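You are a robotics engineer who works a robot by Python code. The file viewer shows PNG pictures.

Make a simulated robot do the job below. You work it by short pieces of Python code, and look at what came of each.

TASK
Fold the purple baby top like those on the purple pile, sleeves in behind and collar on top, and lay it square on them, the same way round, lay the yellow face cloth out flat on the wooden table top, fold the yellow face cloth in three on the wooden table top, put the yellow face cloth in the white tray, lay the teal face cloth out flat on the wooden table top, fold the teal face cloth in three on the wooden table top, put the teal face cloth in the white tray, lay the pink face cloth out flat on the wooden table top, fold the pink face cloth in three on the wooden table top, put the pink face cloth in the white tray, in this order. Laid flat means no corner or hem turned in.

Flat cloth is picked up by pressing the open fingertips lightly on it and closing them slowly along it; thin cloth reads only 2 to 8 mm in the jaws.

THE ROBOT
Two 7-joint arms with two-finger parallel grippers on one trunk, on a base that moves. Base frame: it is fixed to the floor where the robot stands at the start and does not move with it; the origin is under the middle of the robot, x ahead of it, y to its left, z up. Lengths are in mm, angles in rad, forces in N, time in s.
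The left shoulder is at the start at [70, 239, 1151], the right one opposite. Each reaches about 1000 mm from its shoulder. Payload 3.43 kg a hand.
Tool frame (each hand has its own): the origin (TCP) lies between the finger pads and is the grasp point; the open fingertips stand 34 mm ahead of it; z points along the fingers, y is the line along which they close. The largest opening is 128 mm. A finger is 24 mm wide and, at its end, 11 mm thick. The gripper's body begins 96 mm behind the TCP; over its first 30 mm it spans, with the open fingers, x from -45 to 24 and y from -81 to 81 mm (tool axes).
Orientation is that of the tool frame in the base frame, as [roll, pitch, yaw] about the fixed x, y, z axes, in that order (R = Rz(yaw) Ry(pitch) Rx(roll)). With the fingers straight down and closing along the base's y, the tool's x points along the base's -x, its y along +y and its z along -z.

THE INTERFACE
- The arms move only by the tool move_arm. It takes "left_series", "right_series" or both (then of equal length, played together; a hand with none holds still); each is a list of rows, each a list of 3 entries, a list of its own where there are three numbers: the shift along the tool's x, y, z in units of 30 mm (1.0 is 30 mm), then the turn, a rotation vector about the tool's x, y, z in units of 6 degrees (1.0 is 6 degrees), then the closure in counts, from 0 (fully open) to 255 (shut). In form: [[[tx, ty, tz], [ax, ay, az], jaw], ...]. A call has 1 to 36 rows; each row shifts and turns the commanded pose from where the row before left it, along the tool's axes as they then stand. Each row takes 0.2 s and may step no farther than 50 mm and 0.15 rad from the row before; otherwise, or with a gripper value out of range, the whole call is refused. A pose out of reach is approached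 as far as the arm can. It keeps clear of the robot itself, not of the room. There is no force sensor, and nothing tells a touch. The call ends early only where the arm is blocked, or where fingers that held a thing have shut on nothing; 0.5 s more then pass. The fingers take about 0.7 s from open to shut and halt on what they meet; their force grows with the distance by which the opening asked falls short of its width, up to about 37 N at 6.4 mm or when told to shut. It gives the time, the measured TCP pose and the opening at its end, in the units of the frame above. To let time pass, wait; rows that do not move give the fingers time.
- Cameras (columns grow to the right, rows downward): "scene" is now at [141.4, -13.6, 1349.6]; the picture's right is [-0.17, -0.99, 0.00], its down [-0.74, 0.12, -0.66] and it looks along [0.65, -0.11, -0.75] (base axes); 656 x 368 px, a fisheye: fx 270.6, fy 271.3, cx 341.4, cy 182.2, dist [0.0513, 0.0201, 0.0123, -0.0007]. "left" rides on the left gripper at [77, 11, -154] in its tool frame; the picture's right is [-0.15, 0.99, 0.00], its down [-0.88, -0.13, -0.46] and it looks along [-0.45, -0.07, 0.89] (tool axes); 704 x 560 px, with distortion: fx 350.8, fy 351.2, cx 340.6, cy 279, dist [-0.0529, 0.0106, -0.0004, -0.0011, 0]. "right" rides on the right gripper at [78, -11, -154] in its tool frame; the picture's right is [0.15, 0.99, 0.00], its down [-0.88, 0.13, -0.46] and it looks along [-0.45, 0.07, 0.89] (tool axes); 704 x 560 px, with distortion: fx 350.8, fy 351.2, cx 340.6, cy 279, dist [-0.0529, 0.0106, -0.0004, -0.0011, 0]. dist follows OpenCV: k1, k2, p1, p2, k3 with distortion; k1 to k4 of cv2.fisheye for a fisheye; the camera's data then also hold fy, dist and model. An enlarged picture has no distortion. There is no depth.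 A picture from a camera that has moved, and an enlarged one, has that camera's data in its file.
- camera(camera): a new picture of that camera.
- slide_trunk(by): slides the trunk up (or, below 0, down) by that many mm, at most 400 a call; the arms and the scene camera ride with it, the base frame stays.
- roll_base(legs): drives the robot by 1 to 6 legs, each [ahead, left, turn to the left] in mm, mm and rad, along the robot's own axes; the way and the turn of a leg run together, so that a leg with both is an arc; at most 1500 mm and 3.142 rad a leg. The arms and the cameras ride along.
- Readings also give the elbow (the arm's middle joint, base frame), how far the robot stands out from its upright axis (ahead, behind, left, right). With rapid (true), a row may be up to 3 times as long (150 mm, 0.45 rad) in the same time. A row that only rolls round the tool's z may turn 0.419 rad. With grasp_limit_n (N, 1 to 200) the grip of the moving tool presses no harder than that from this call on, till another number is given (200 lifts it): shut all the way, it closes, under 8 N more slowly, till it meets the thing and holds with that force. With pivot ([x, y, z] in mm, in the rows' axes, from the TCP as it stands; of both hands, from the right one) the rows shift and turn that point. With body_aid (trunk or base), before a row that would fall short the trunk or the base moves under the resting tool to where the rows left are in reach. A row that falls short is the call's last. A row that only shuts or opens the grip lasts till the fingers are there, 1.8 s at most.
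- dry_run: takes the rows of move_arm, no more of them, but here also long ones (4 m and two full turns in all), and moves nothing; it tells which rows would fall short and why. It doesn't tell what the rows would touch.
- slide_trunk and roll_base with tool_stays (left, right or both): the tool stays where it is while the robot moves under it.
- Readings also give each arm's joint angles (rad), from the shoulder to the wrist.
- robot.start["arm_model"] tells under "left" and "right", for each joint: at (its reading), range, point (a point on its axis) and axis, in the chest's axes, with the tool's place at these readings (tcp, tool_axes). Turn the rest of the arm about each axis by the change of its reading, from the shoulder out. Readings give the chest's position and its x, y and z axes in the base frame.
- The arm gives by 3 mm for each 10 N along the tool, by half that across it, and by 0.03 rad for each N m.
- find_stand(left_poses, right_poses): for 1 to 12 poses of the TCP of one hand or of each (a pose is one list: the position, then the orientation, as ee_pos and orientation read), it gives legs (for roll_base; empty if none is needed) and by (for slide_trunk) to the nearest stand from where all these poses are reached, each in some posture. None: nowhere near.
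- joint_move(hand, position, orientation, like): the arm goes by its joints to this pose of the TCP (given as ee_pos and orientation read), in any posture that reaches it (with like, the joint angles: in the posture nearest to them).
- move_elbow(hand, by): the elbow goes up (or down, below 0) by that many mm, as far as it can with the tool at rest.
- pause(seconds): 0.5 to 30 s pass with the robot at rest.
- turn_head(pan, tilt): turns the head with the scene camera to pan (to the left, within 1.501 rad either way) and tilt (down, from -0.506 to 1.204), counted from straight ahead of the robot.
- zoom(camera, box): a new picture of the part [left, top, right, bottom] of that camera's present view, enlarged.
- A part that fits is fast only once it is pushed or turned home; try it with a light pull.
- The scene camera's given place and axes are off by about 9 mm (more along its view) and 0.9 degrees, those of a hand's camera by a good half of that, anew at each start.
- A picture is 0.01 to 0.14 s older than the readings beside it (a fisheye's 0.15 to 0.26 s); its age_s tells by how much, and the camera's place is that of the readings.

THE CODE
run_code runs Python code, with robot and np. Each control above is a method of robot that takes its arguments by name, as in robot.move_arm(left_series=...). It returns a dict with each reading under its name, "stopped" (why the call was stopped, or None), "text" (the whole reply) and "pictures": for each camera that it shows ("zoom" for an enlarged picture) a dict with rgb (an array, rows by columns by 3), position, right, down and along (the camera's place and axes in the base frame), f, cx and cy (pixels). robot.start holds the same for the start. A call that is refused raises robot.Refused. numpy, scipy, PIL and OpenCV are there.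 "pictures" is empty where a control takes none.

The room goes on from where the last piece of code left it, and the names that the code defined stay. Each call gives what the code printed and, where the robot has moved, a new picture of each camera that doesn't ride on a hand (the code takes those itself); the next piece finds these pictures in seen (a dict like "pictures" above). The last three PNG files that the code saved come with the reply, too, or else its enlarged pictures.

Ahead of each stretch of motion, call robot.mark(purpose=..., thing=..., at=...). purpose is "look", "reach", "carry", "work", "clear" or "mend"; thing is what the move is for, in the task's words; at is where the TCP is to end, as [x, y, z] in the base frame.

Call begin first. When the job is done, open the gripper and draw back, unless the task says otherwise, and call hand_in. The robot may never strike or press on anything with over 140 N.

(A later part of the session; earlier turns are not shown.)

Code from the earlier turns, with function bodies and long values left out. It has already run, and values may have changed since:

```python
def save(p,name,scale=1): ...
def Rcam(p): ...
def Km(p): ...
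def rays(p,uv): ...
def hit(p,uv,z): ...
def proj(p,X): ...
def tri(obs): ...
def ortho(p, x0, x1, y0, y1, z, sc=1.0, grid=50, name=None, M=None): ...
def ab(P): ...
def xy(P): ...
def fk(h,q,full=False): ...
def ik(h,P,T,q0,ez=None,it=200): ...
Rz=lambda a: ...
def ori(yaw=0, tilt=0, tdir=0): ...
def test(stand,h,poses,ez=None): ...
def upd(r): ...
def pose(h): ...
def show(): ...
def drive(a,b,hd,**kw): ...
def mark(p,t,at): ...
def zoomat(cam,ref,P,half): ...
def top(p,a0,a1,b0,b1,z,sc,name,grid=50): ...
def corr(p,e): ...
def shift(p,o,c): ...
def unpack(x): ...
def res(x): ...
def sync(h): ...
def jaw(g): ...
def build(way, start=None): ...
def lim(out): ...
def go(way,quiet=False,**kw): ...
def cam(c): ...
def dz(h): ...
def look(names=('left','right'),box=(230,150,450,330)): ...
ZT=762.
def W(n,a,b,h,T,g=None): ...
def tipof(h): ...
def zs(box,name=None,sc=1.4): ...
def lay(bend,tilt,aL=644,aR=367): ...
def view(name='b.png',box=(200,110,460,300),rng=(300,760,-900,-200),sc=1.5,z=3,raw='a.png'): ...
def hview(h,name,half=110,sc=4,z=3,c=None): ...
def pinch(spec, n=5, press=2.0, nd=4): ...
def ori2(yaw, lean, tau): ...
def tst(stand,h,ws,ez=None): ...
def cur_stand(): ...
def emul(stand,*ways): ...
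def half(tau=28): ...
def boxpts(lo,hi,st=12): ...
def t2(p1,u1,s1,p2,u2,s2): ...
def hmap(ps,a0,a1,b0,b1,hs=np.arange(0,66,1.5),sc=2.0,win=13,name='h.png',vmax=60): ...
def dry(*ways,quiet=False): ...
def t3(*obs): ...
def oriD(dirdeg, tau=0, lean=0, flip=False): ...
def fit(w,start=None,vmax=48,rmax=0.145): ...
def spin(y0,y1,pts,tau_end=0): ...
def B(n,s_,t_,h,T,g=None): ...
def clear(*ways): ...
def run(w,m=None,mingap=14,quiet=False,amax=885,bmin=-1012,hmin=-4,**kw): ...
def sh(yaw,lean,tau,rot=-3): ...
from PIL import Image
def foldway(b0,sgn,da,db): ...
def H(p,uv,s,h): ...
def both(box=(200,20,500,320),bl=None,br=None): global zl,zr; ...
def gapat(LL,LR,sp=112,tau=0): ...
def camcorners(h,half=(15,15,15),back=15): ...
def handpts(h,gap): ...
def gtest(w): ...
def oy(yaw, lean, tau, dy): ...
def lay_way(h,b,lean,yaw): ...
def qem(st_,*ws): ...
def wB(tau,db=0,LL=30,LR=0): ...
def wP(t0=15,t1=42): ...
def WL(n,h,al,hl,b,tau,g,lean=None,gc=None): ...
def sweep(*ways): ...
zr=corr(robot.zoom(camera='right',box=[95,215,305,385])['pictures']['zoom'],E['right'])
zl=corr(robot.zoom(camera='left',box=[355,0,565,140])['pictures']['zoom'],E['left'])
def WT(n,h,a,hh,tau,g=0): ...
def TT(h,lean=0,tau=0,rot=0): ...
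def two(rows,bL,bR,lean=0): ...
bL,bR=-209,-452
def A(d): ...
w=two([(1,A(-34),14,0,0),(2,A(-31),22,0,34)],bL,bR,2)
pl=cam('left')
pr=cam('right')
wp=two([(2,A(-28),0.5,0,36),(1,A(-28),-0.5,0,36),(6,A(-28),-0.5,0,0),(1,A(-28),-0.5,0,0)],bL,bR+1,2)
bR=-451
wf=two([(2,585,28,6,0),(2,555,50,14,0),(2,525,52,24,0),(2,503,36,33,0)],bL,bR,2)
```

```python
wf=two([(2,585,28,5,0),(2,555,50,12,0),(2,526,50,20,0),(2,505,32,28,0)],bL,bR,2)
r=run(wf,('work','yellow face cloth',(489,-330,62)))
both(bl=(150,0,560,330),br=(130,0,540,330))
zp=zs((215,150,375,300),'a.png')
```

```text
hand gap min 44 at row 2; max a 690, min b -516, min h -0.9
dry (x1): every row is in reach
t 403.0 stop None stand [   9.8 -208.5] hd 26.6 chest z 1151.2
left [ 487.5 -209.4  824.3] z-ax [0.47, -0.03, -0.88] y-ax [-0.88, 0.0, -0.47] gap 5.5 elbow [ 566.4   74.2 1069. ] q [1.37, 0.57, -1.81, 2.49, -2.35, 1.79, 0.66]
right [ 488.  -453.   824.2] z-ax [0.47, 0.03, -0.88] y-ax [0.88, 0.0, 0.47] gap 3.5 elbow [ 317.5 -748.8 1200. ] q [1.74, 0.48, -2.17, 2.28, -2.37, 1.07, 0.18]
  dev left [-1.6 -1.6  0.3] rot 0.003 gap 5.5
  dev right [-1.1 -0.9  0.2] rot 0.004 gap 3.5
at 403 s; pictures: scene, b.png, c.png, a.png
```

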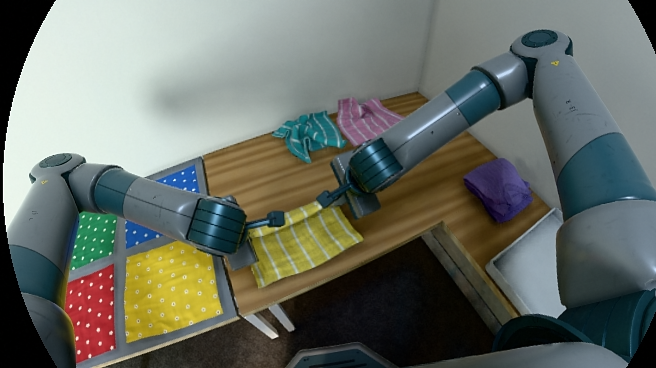

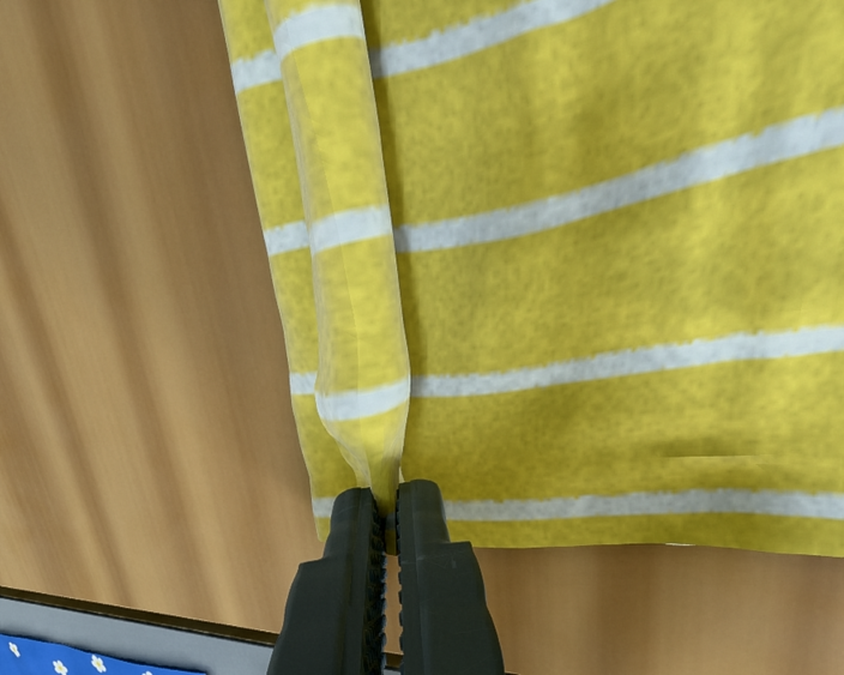

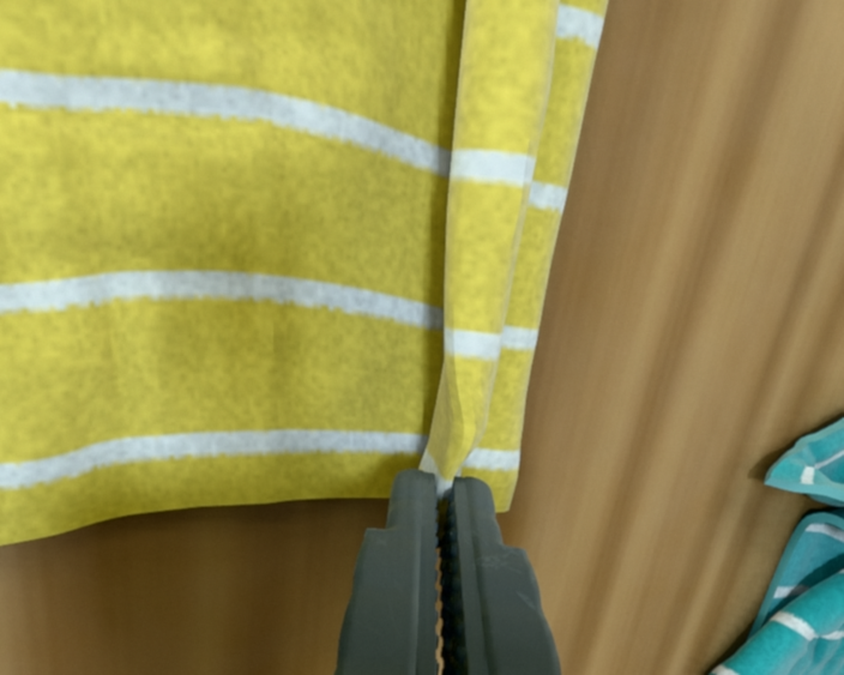

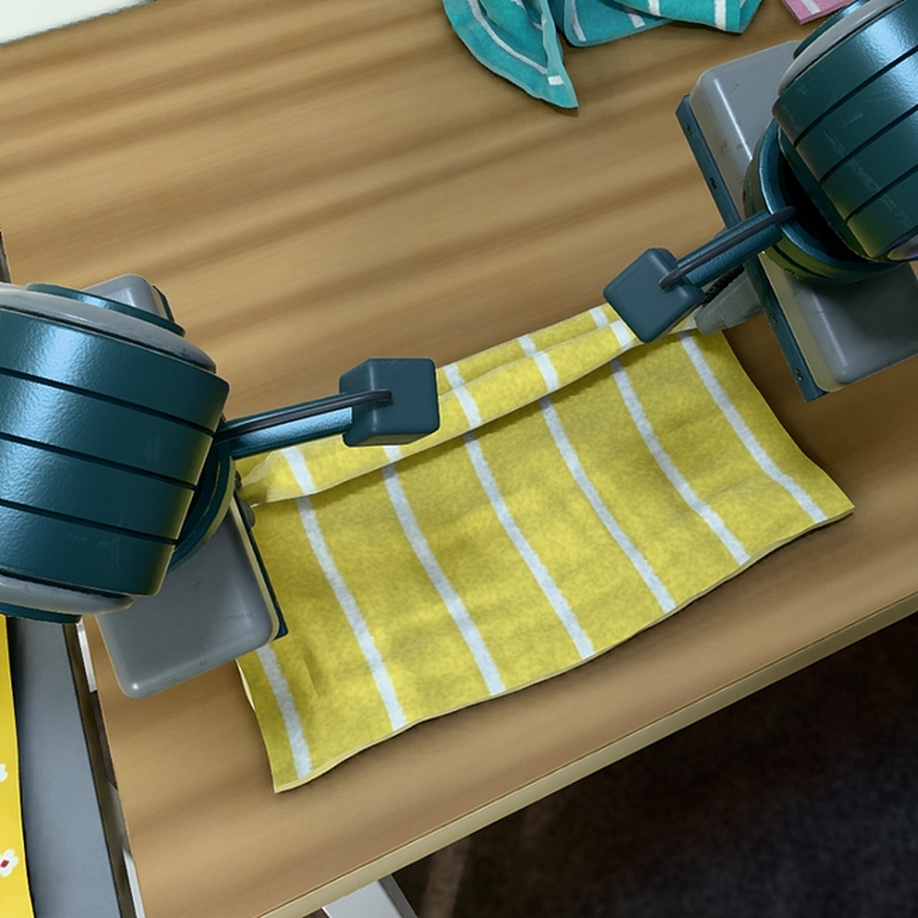

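```python
for h_ in (8,14): print(h_,[H(zl,uv,1.2,h_) for uv in [(232,80),(265,240),(315,520)]],[H(zr,uv,1.2,h_) for uv in [(600,25),(565,200),(515,480)]])
print('stripe4 fold',t3((zl,(232,78),1.2),(zp,(450,366),1.4)))
pl=cam('left'); pr=cam('right')
top(pl,350,600,-340,-170,ZT+4,3.4,'a.png',grid=20)
top(pr,350,600,-490,-320,ZT+4,3.4,'b.png',grid=20)
```

```text
8 [array([ 547., -329.]), array([ 546., -289.]), array([ 549., -198.])] [array([ 547., -323.]), array([ 547., -366.]), array([ 549., -454.])]
14 [array([ 542., -327.]), array([ 542., -288.]), array([ 545., -200.])] [array([ 542., -325.]), array([ 542., -366.]), array([ 545., -451.])]
stripe4 fold (array([ 541.5, -327.2,   16. ]), [0.9, 0.9])
at 403 s; pictures: a.png, b.png
```

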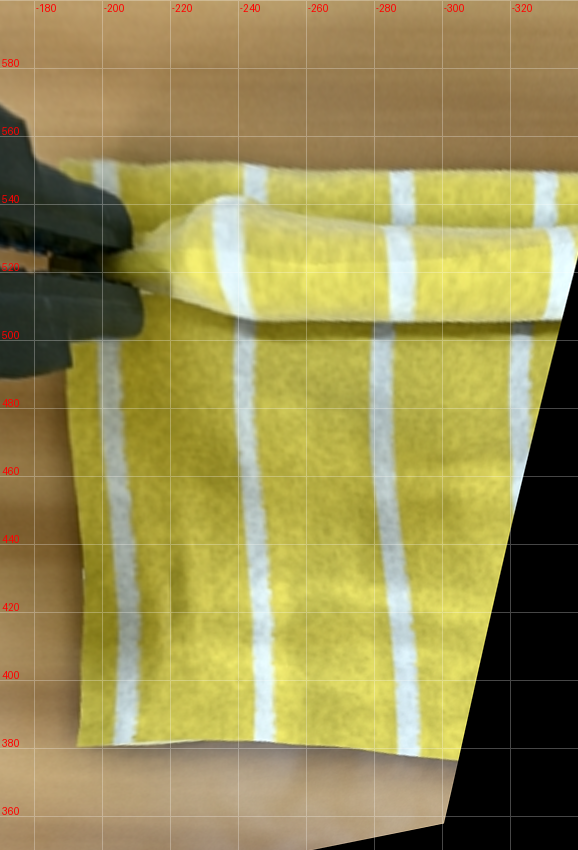

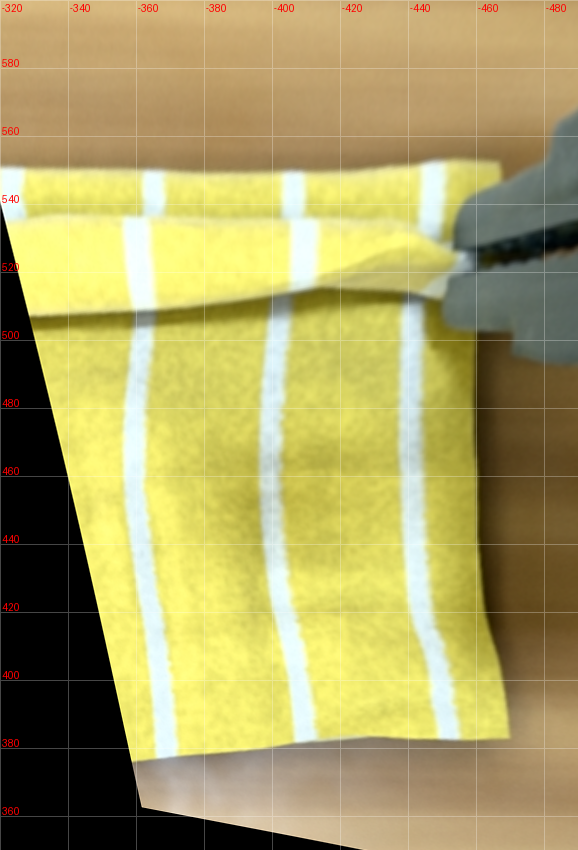

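```python
t_=np.radians(28)
w=two([(2,514,19,28,0),(3,514+18*np.cos(t_),19+18*np.sin(t_),28,42)],bL,bR,2)
r=run(w,('work','yellow face cloth',(514,-330,57)))
both(bl=(150,0,560,330),br=(130,0,540,330))
zp=zs((215,150,375,300),'a.png')
```

```text
hand gap min 44 at row 0; max a 558, min b -516, min h 12.0
dry (x1): every row is in reach
t 404.7 stop None stand [   9.8 -208.5] hd 26.6 chest z 1152.6
left [ 512.9 -208.8  819.3] z-ax [0.47, -0.03, -0.88] y-ax [-0.88, 0.0, -0.47] gap 42.7 elbow [ 564.3   90.5 1078. ] q [1.39, 0.61, -1.82, 2.44, -2.37, 1.72, 0.59]
right [ 513.1 -453.1  819.5] z-ax [0.47, 0.04, -0.88] y-ax [0.88, -0.0, 0.47] gap 42.5 elbow [ 322.4 -742.5 1202. ] q [1.74, 0.47, -2.18, 2.2, -2.34, 1.01, 0.14]
  dev left [-1.1 -1.  -0.2] rot 0.002 gap 42.7
  dev right [-0.9 -0.9  0. ] rot 0.006 gap 42.5
at 405 s; pictures: scene, b.png, c.png, a.png
```

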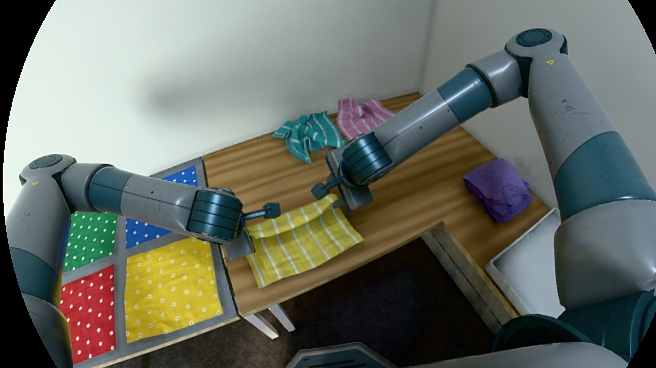

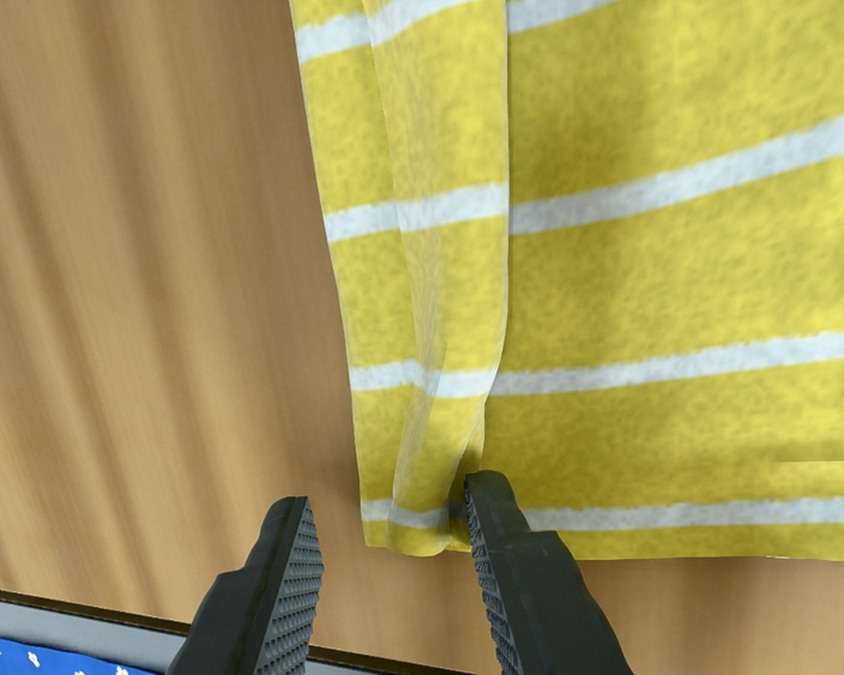

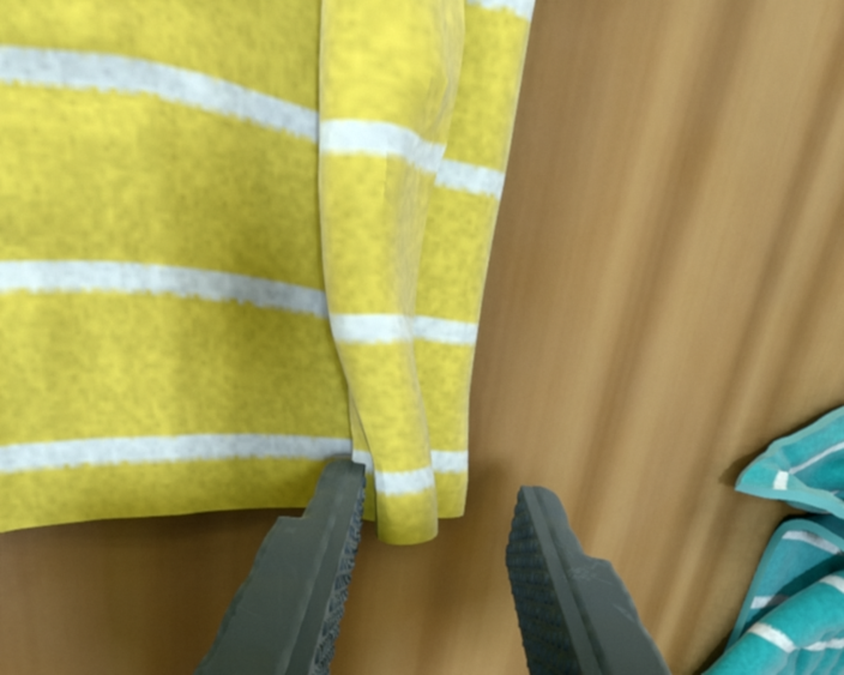

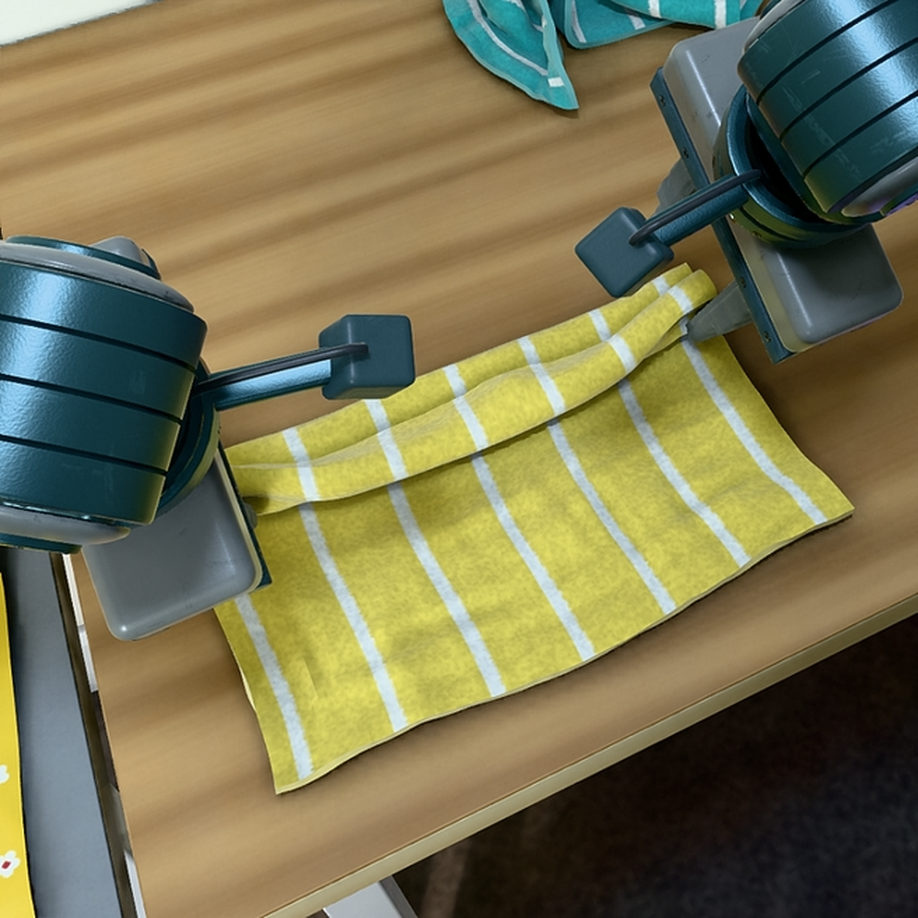

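```python
w=two([(2,512,20,14,46),(4,452,16,8,46),(2,440,50,4,46)],bL,bR,2)
for i in range(3):
    d=[6,16,16][i]
    w['left'][i]=W(*( [2,4,2][i],[512,452,440][i],bL-d,[20,16,50][i],TT('left',4,[14,8,4][i]),46))
    w['right'][i]=W(*( [2,4,2][i],[512,452,440][i],bR+d,[20,16,50][i],TT('right',-4,[14,8,4][i]),46))
r=run(w,('mend','yellow face cloth',(440,-330,84)))
pl=cam('left'); pr=cam('right')
Image.fromarray(np.hstack([pl['rgb'],pr['rgb']])).save('c.png')
zp=zs((215,150,375,300),'a.png')
```

```text
hand gap min 27 at row 6; max a 560, min b -522, min h 10.0
dry (x1): every row is in reach
t 406.9 stop None stand [   9.8 -208.5] hd 26.6 chest z 1152.5
left [ 436.2 -223.5  845.4] z-ax [0.07, -0.07, -0.99] y-ax [-1.0, 0.0, -0.07] gap 46.6 elbow [ 565.7   97.6 1095. ] q [1.42, 0.63, -1.65, 2.43, -1.88, 1.53, 0.56]
right [ 436.6 -438.1  845.7] z-ax [0.07, 0.07, -0.99] y-ax [1.0, -0.0, 0.07] gap 46.4 elbow [ 320.3 -734.7 1245. ] q [1.85, 0.45, -2.13, 2.18, -1.69, 0.99, -0.18]
  dev left [-1.4 -0.9 -0.4] rot 0.005 gap 46.6
  dev right [-1.1 -0.8 -0.1] rot 0.005 gap 46.4
at 407 s; pictures: scene, c.png, a.png
```

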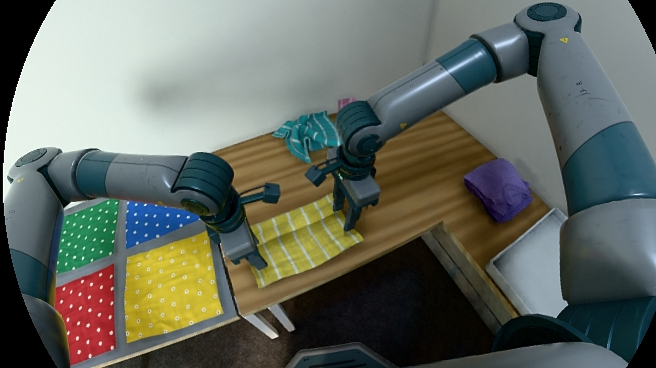

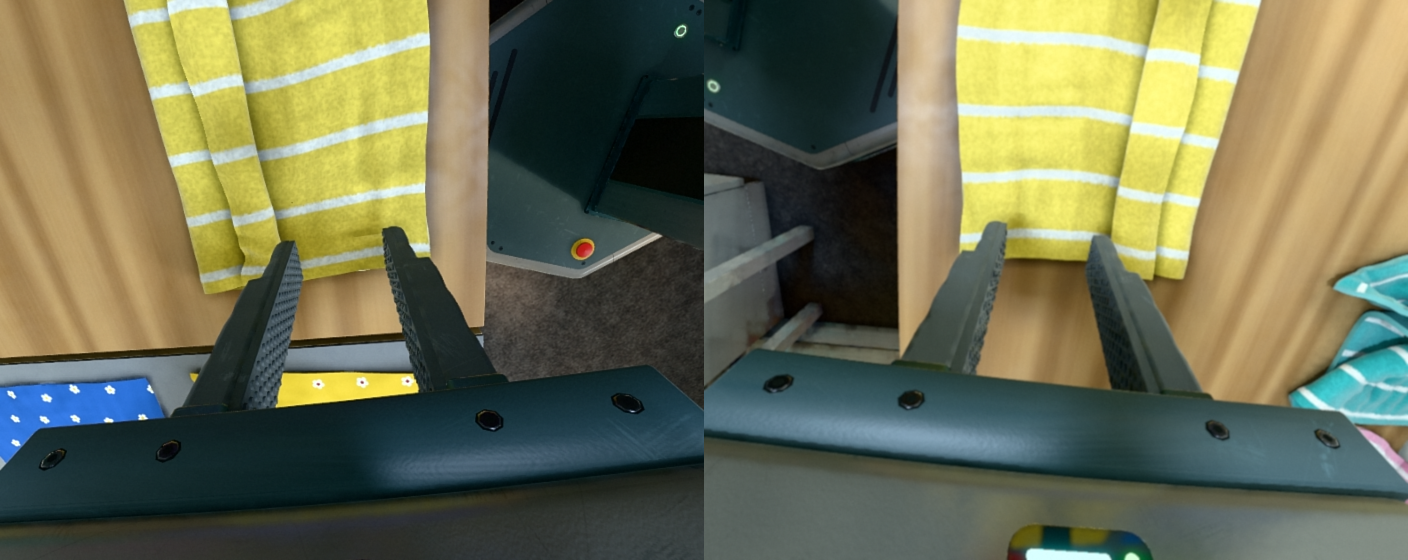

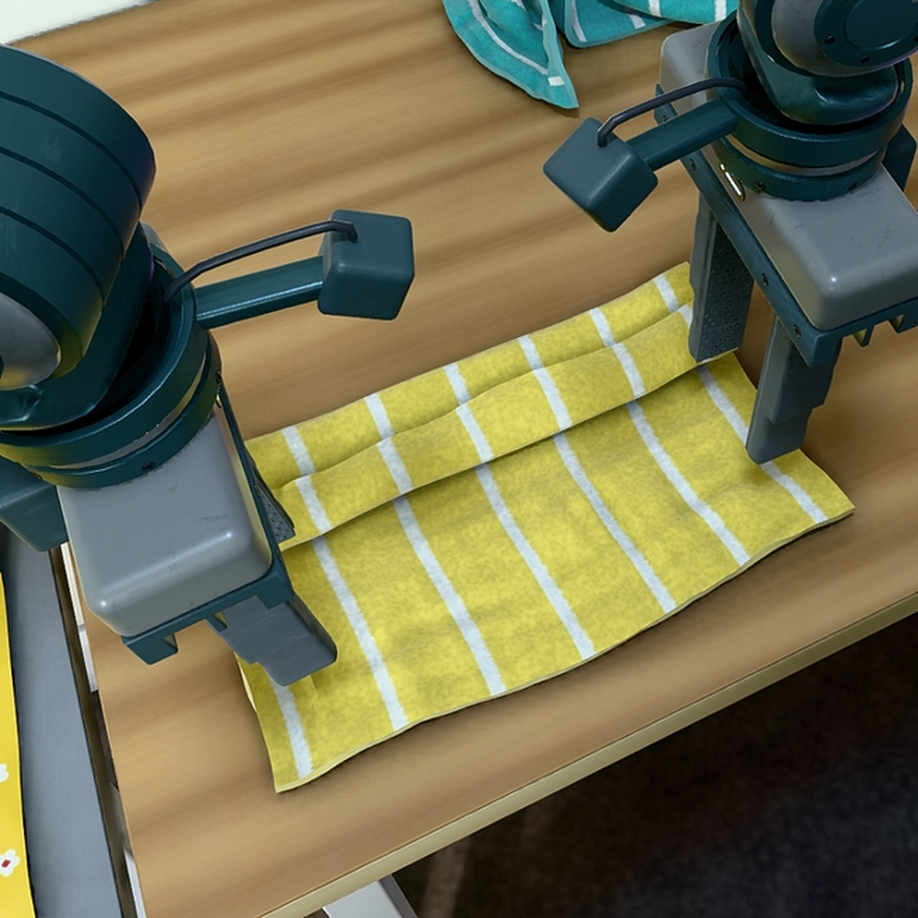

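```python
both(bl=(110,0,400,310),br=(350,0,640,310))
zp=zs((250,185,350,265),'a.png')
```

```text
at 407 s; pictures: b.png, c.png, a.png
```

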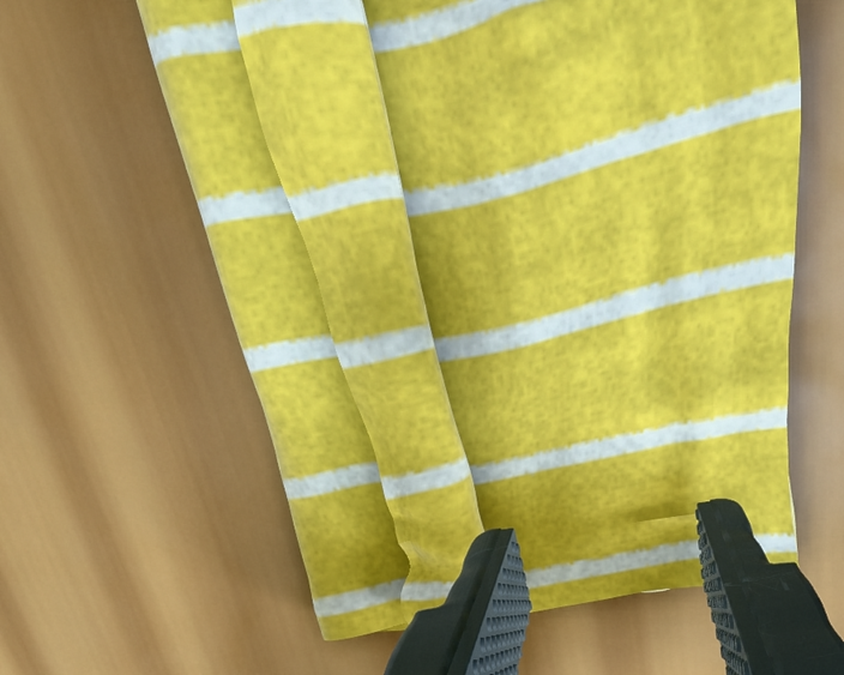

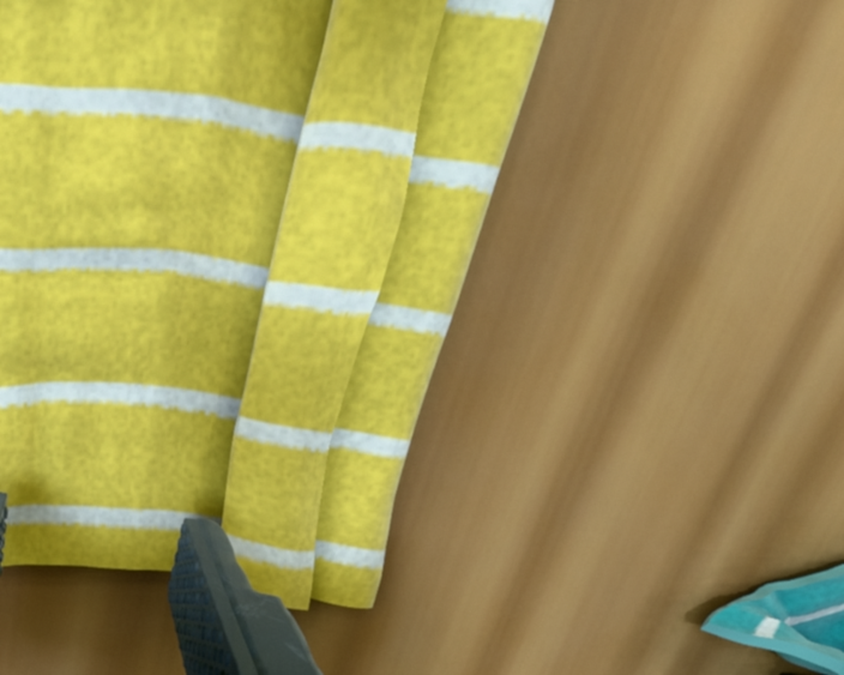

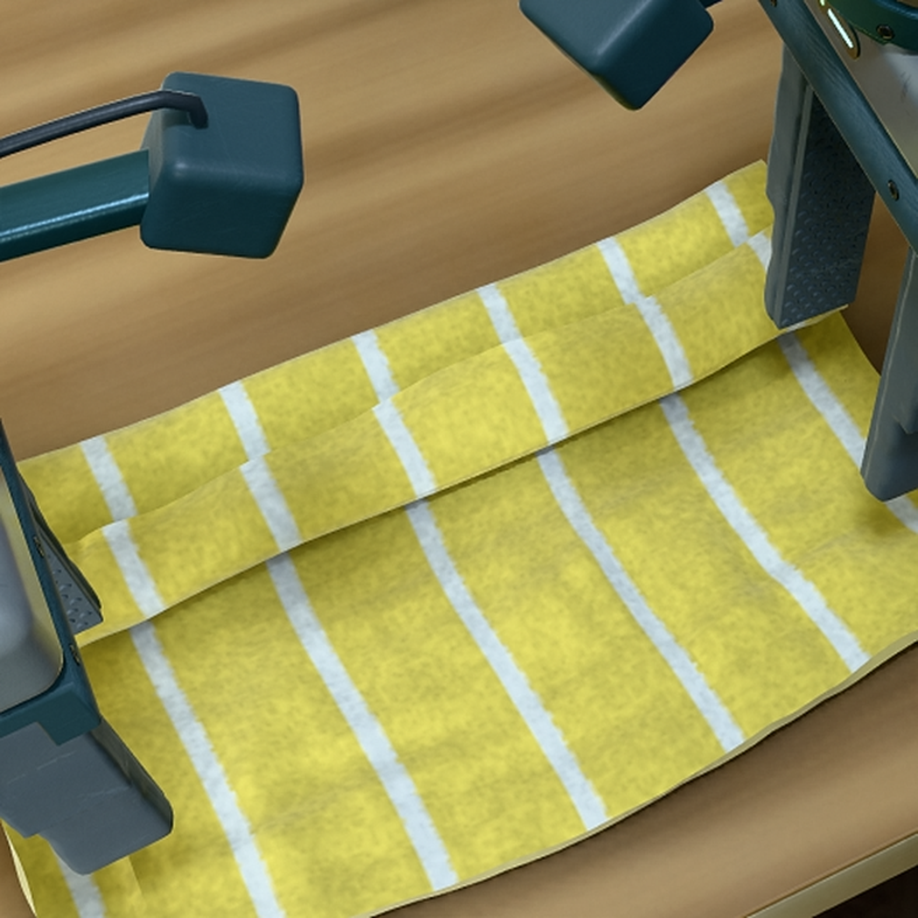

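```python
print('hem4',t3((zl,(293,207),1.2),(zr,(413,143),1.2)),t3((zl,(293,207),1.2),(zr,(413,143),1.2),(zp,(385,405),1.4)))
print('turn4',t3((zl,(402,187),1.2),(zr,(301,135),1.2)))
print('fold4',t3((zl,(203,212),1.2),(zr,(496,180),1.2)))
print('hem5',t3((zl,(236,20),1.2),(zr,(377,303),1.2)))
print('turn5',t3((zl,(366,10),1.2),(zr,(265,292),1.2)))
print('mid5',t3((zl,(238,33),1.2),(zr,(372,313),1.2)))
print('hem2',t3((zl,(385,488),1.2),(zp,(115,525),1.4)),'hem6',t3((zr,(332,441),1.2),(zp,(645,300),1.4)))
print('flat4',t3((zl,(600,168),1.2),(zr,(60,97),1.2)))
for h_ in (10,16): print(h_,H(zl,(385,488),1.2,h_),H(zr,(332,441),1.2,h_),H(zl,(470,472),1.2,h_),H(zr,(236,427),1.2,h_))
```

```text
hem4 (array([ 513.9, -323.9,   21.9]), [0.3, 0.3]) (array([ 513.9, -323.9,   22.1]), [0.4, 0.3, 0.1])
turn4 (array([ 485.4, -325.1,   14. ]), [0.3, 0.3])
fold4 (array([ 543. , -327.6,   16.5]), [0.7, 0.7])
hem5 (array([ 513.5, -363.9,   26.7]), [0.7, 0.7])
turn5 (array([ 485.1, -365. ,   12.8]), [0.5, 0.5])
mid5 (array([ 519.9, -366.1,   12.7]), [0.2, 0.2])
hem2 (array([ 506.5, -246.1,   28.8]), [0.7, 0.7]) hem6 (array([ 515.7, -404.8,   18.6]), [0.2, 0.2])
flat4 (array([ 425.3, -323.4,    2.8]), [6.0, 6.0])
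10 [ 514. -243.] [ 520. -406.] [ 485. -245.] [ 487. -405.]
16 [ 512. -244.] [ 517. -405.] [ 483. -246.] [ 485. -405.]
at 407 s; pictures: none, as the robot has not moved
```

```python
w=two([(2,497,48,-2,56),(2,497,13,-3,56),(4,425,11,-3,56),(2,415,50,0,50)],-256,-400,13)
r=run(w,('mend','yellow face cloth',(425,-328,45)))
pl=cam('left'); pr=cam('right')
Image.fromarray(np.hstack([pl['rgb'],pr['rgb']])).save('c.png')
zp=zs((215,150,375,300),'a.png')
```

```text
hand gap min 27 at row 0; max a 588, min b -526, min h 6.3
dry (x1): every row is in reach
t 409.6 stop None stand [   9.8 -208.5] hd 26.6 chest z 1152.5
left [ 413.8 -248.3  844.6] z-ax [-0.0, -0.23, -0.97] y-ax [-1.0, -0.0, 0.0] gap 50.4 elbow [ 557.9  111.  1073. ] q [1.35, 0.66, -1.6, 2.46, -1.93, 1.41, 0.56]
right [ 414.1 -408.1  844.9] z-ax [0.0, 0.22, -0.98] y-ax [1.0, -0.0, 0.0] gap 50.4 elbow [ 313.2 -747.4 1226. ] q [1.8, 0.49, -2.09, 2.2, -1.6, 0.9, -0.24]
  dev left [-1.2  0.  -0.5] rot 0.005 gap 50.4
  dev right [-0.9 -0.5 -0.2] rot 0.005 gap 50.4
at 410 s; pictures: scene, c.png, a.png
```

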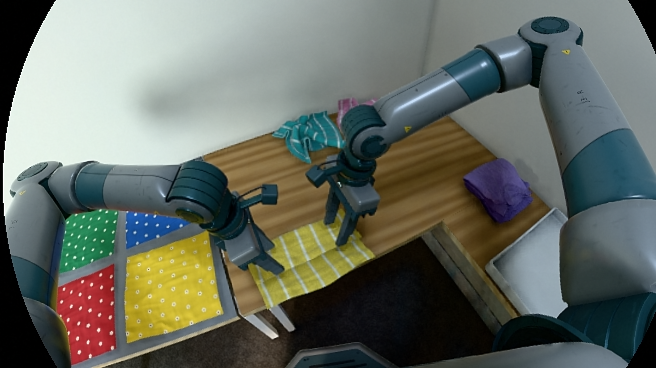

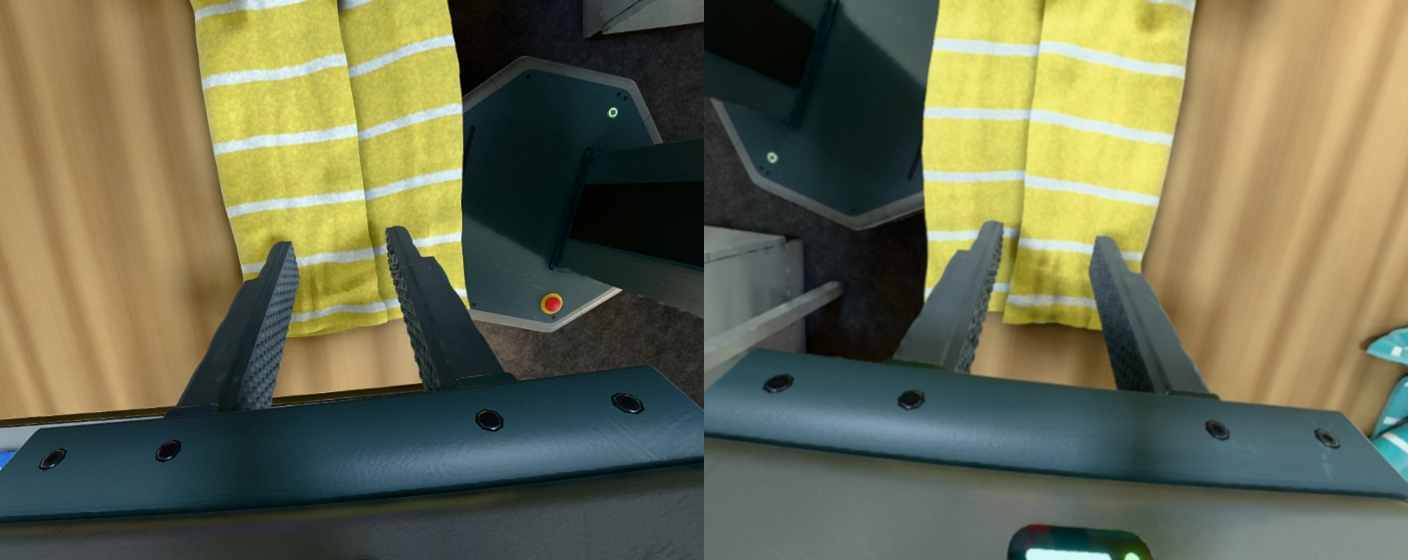

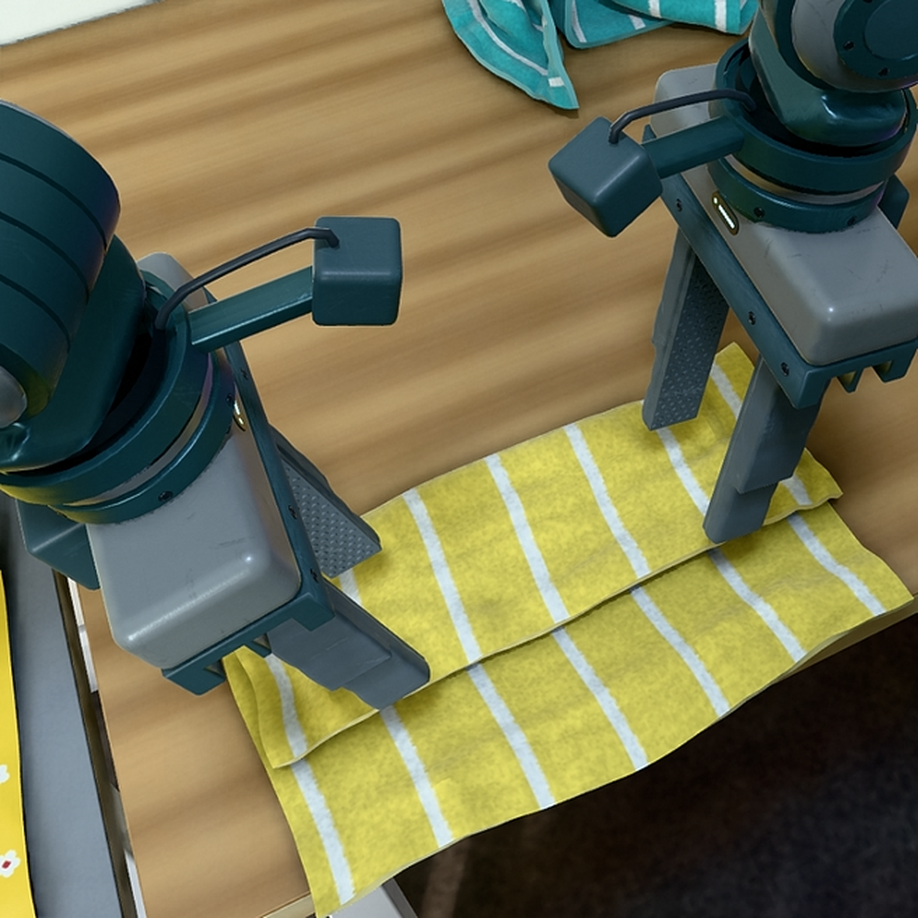

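```python
top(pl,300,530,-400,-170,ZT+5,3.6,'a.png',grid=20)
top(pr,300,530,-490,-260,ZT+5,3.6,'b.png',grid=20)
print('flap edge4',t3((pl,(357,131),1),(pr,(327,115),1)),'fold4',t3((pl,(214,149),1),(pr,(469,138),1)),'near4',t3((pl,(462,108),1),(pr,(221,112),1)))
```

```text
flap edge4 (array([ 394.8, -324.8,   10. ]), [0.2, 0.2]) fold4 (array([ 486.3, -326.5,   17.6]), [0.5, 0.5]) near4 (array([ 325.1, -330.8,    2.1]), [0.3, 0.3])
at 410 s; pictures: a.png, b.png
```

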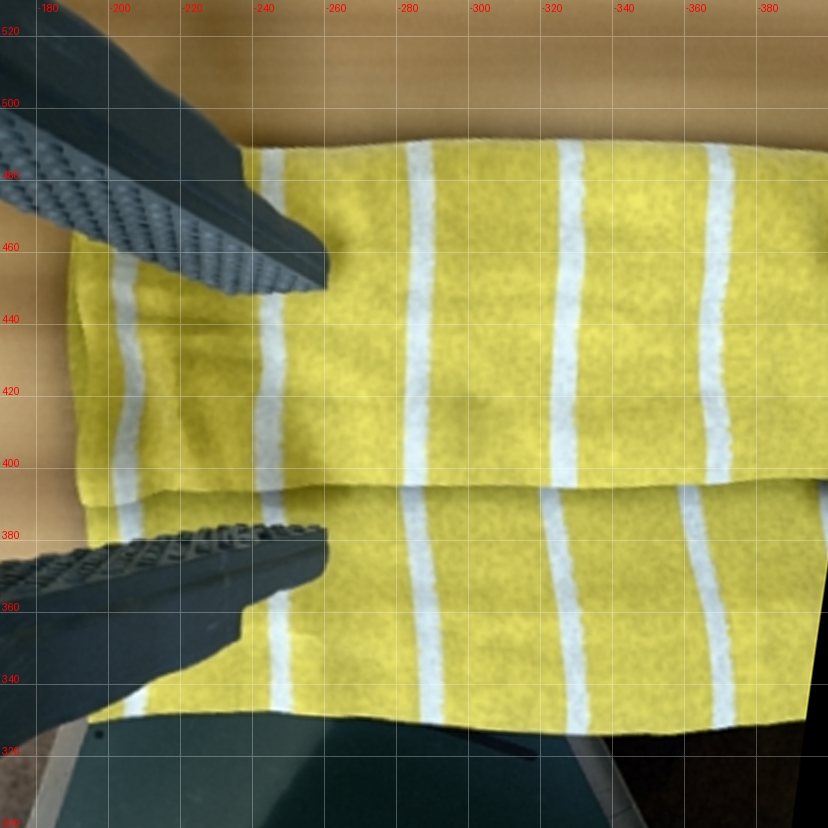

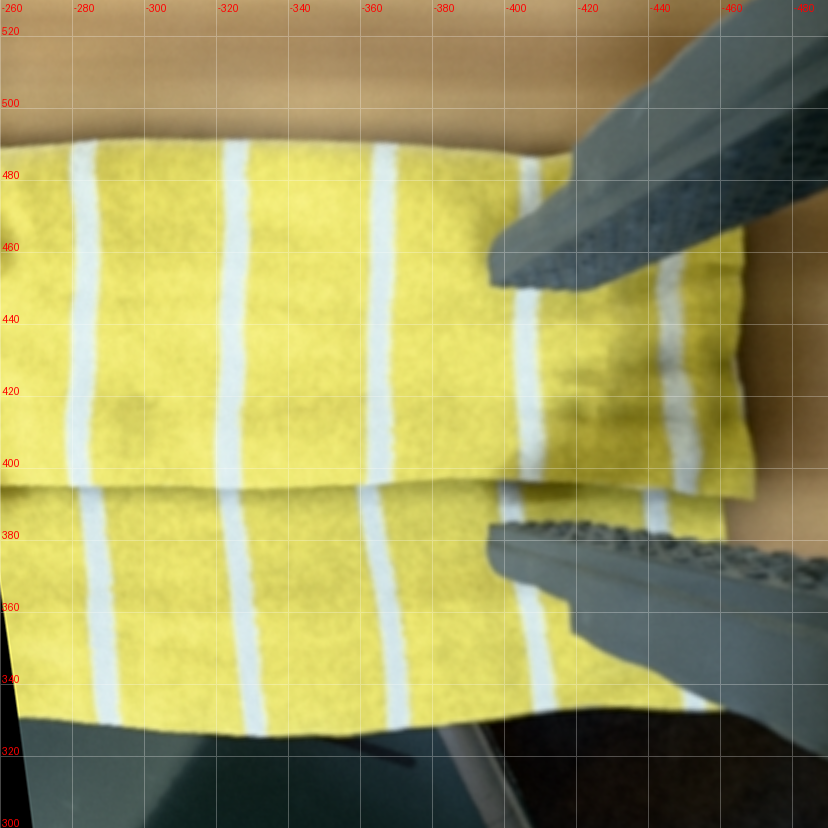

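```python
w=two([(3,413,3.4,2.2,66),(1,413,2.9,2.2,66),(6,488,3.3,1.8,101),(2,484,45,0,90)],-243,-413,9)
r=run(w,('mend','yellow face cloth',(488,-328,37)))
pl=cam('left'); pr=cam('right')
top(pl,360,590,-400,-170,ZT+8,3.6,'a.png',grid=20)
top(pr,360,590,-490,-260,ZT+8,3.6,'b.png',grid=20)
zp=zs((215,150,375,300),'c.png')
```

```text
hand gap min 25 at row 3; max a 565, min b -526, min h -0.8
dry (x1): every row is in reach
t 412.9 stop None stand [   9.8 -208.5] hd 26.6 chest z 1152.5
left [ 482.6 -238.4  840.3] z-ax [0.0, -0.16, -0.99] y-ax [-1.0, 0.01, -0.0] gap 88.2 elbow [ 556.5  128.  1094. ] q [1.4, 0.7, -1.62, 2.28, -1.83, 1.39, 0.33]
right [ 483.  -419.5  840.3] z-ax [0.0, 0.16, -0.99] y-ax [1.0, 0.0, 0.0] gap 90.9 elbow [ 335.2 -722.7 1226. ] q [1.79, 0.41, -2.08, 1.98, -1.48, 0.96, -0.42]
  dev left [-1.4 -0.7 -0.3] rot 0.006 gap 88.2
  dev right [-1.  -1.1 -0.3] rot 0.002 gap 90.9
at 413 s; pictures: scene, a.png, b.png, c.png
```

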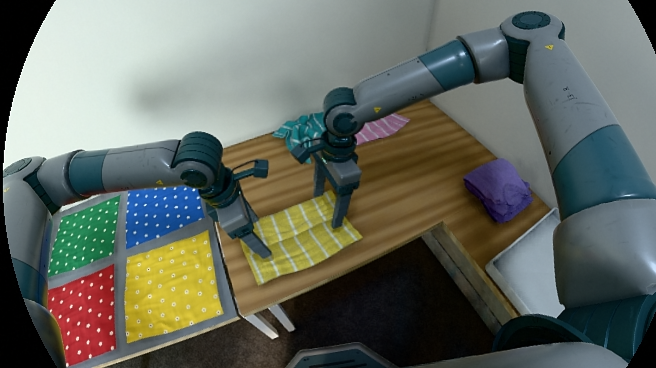

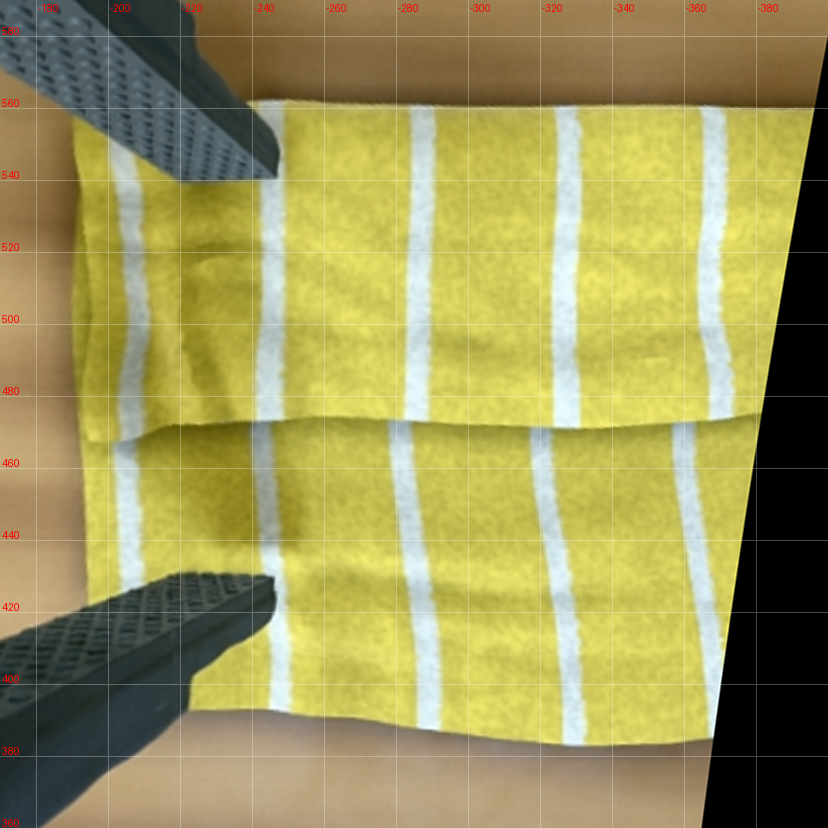

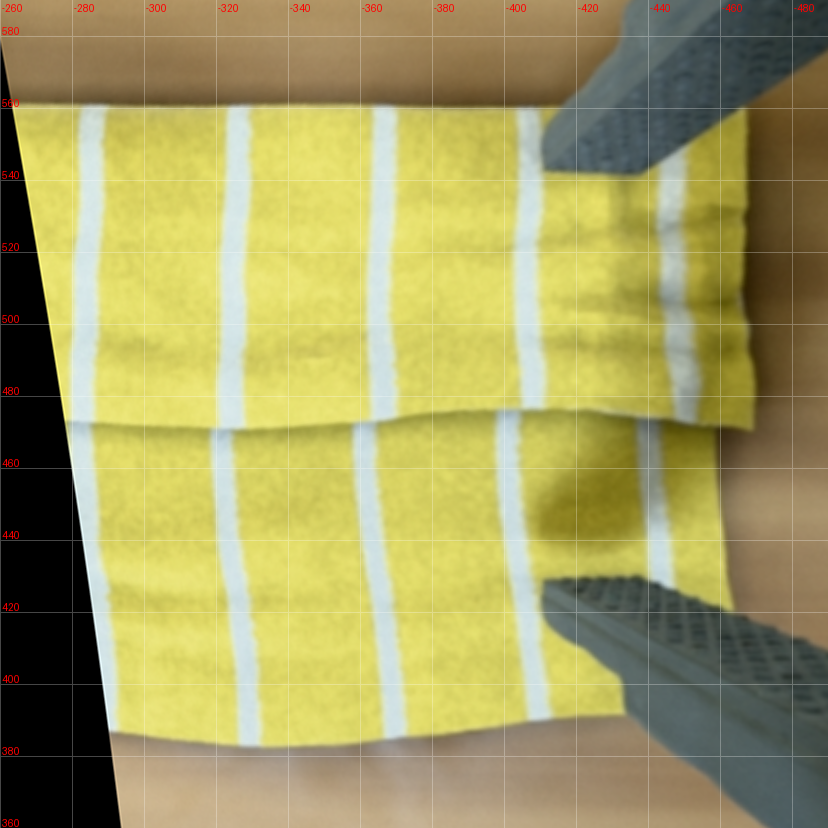

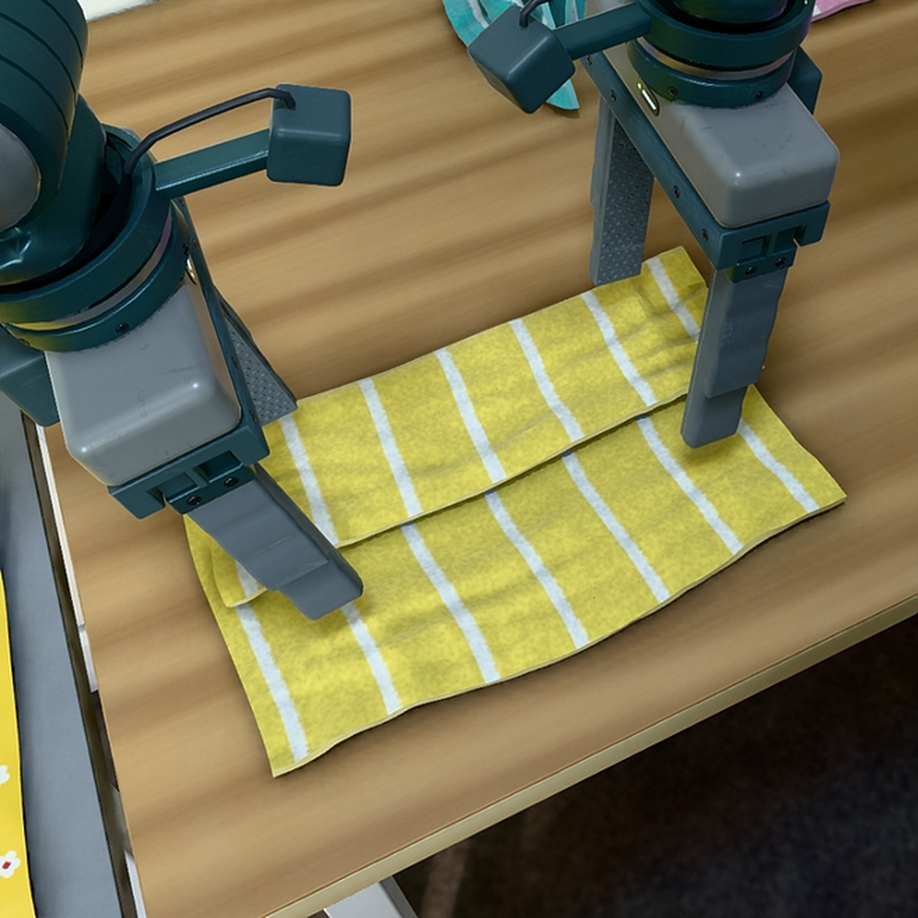

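```python
print(H(zp,(272,775),1.4,3),H(zp,(845,497),1.4,3),H(zp,(585,647),1.4,3))
def S2(rows,rot=0):
    "rows: n,a,h,tau,gap,bL,bR ; jaws close along b, cameras toward the robot"
    o={'left':[],'right':[]}
    for n,a,h,tau,g,bl,br in rows:
        aL,aR=(a if isinstance(a,tuple) else (a,a))
        o['left'].append(W(n,aL,bl,h,ori2(rot,0,tau),g)); o['right'].append(W(n,aR,br,h,ori2(rot,0,tau),g))
    return o
for p0,p1 in [(15,-50),(8,-50),(0,-55),(0,-45)]:
    w1=S2([(12,404,40,p0,38,-226,-435),(3,404,1,p0,38,-226,-435),(5,404,1,p0,0,-238,-423)])
    w2=S2([(3,432,45,p0+(p1-p0)*.2,0,-238,-423),(3,475,72,p0+(p1-p0)*.5,0,-238,-423),(3,515,55,p0+(p1-p0)*.8,0,-238,-423),(3,533,24,p1,0,-238,-423),(3,570,50,p1,30,-230,-430)])
    print(p0,p1,dry(w1,w2))
clear(w1,w2)
```

```text
[ 396. -194.] [ 398. -467.] [ 387. -330.]
LIMIT {'left_series': (20, 18.5, 0.188), 'right_series': (20, 18.5, 0.188)}
dry (x1): left hand would fall short: row 10, 11, 12, 13 (row 10: joint 4 at its end (1 is at the shoulder); short by 4.0 mm and 0.052 rad; another posture of the arm reaches the last pose; with body_aid the robot looks for a place from which the rows are in reach)
right hand would fall short: row 33, 34, 35 (row 33: joint 3, 6 at its end (1 is at the shoulder); short by 8.0 mm and 0.0 rad; no clear posture reaches the last pose from here; it does with the base 100.0 mm ahead and 0.0 to the left; it does with the tool turned by [0.436, -0.087, -0.279] rad about the base axes; with body_aid the robot looks for a place from which the rows are in reach)
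15 -50 False
LIMIT {'left_series': (20, 18.6, 0.185), 'right_series': (20, 18.6, 0.185)}
dry (x1): right hand would fall short: row 33, 34, 35 (row 33: joint 3, 6 at its end (1 is at the shoulder); short by 8.0 mm and 0.0 rad; no clear posture reaches the last pose from here; it does with the base 100.0 mm ahead and 0.0 to the left; it does with the tool turned by [0.436, -0.087, -0.279] rad about the base axes; with body_aid the robot looks for a place from which the rows are in reach)
8 -50 False
LIMIT {'left_series': (20, 18.6, 0.183), 'right_series': (20, 18.6, 0.183)}
dry (x1): right hand would fall short: row 32, 33, 34, 35 (row 32: joint 3, 6 at its end (1 is at the shoulder); short by 12.0 mm and 0.035 rad; no clear posture reaches the last pose from here; it does with the base 100.0 mm ahead and 0.0 to the left and the trunk moved by -150.0; it does with the tool turned by [0.367, -0.367, 0.0] rad about the base axes; with body_aid the robot looks for a place from which the rows are in reach)
0 -55 False
LIMIT {'left_series': (20, 18.6, 0.183), 'right_series': (20, 18.6, 0.183)}
dry (x1): right hand would fall short: row 35 (row 35: joint 6 at its end (1 is at the shoulder); short by 7.0 mm and 0.0 rad; the last pose is in reach with the trunk moved by -50.0 mm; with body_aid the robot looks for a place from which the rows are in reach)
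0 -45 False
hand gap min 23 at row 20; max a 838, min b -530, min h 1.0
at 413 s; pictures: scene
```

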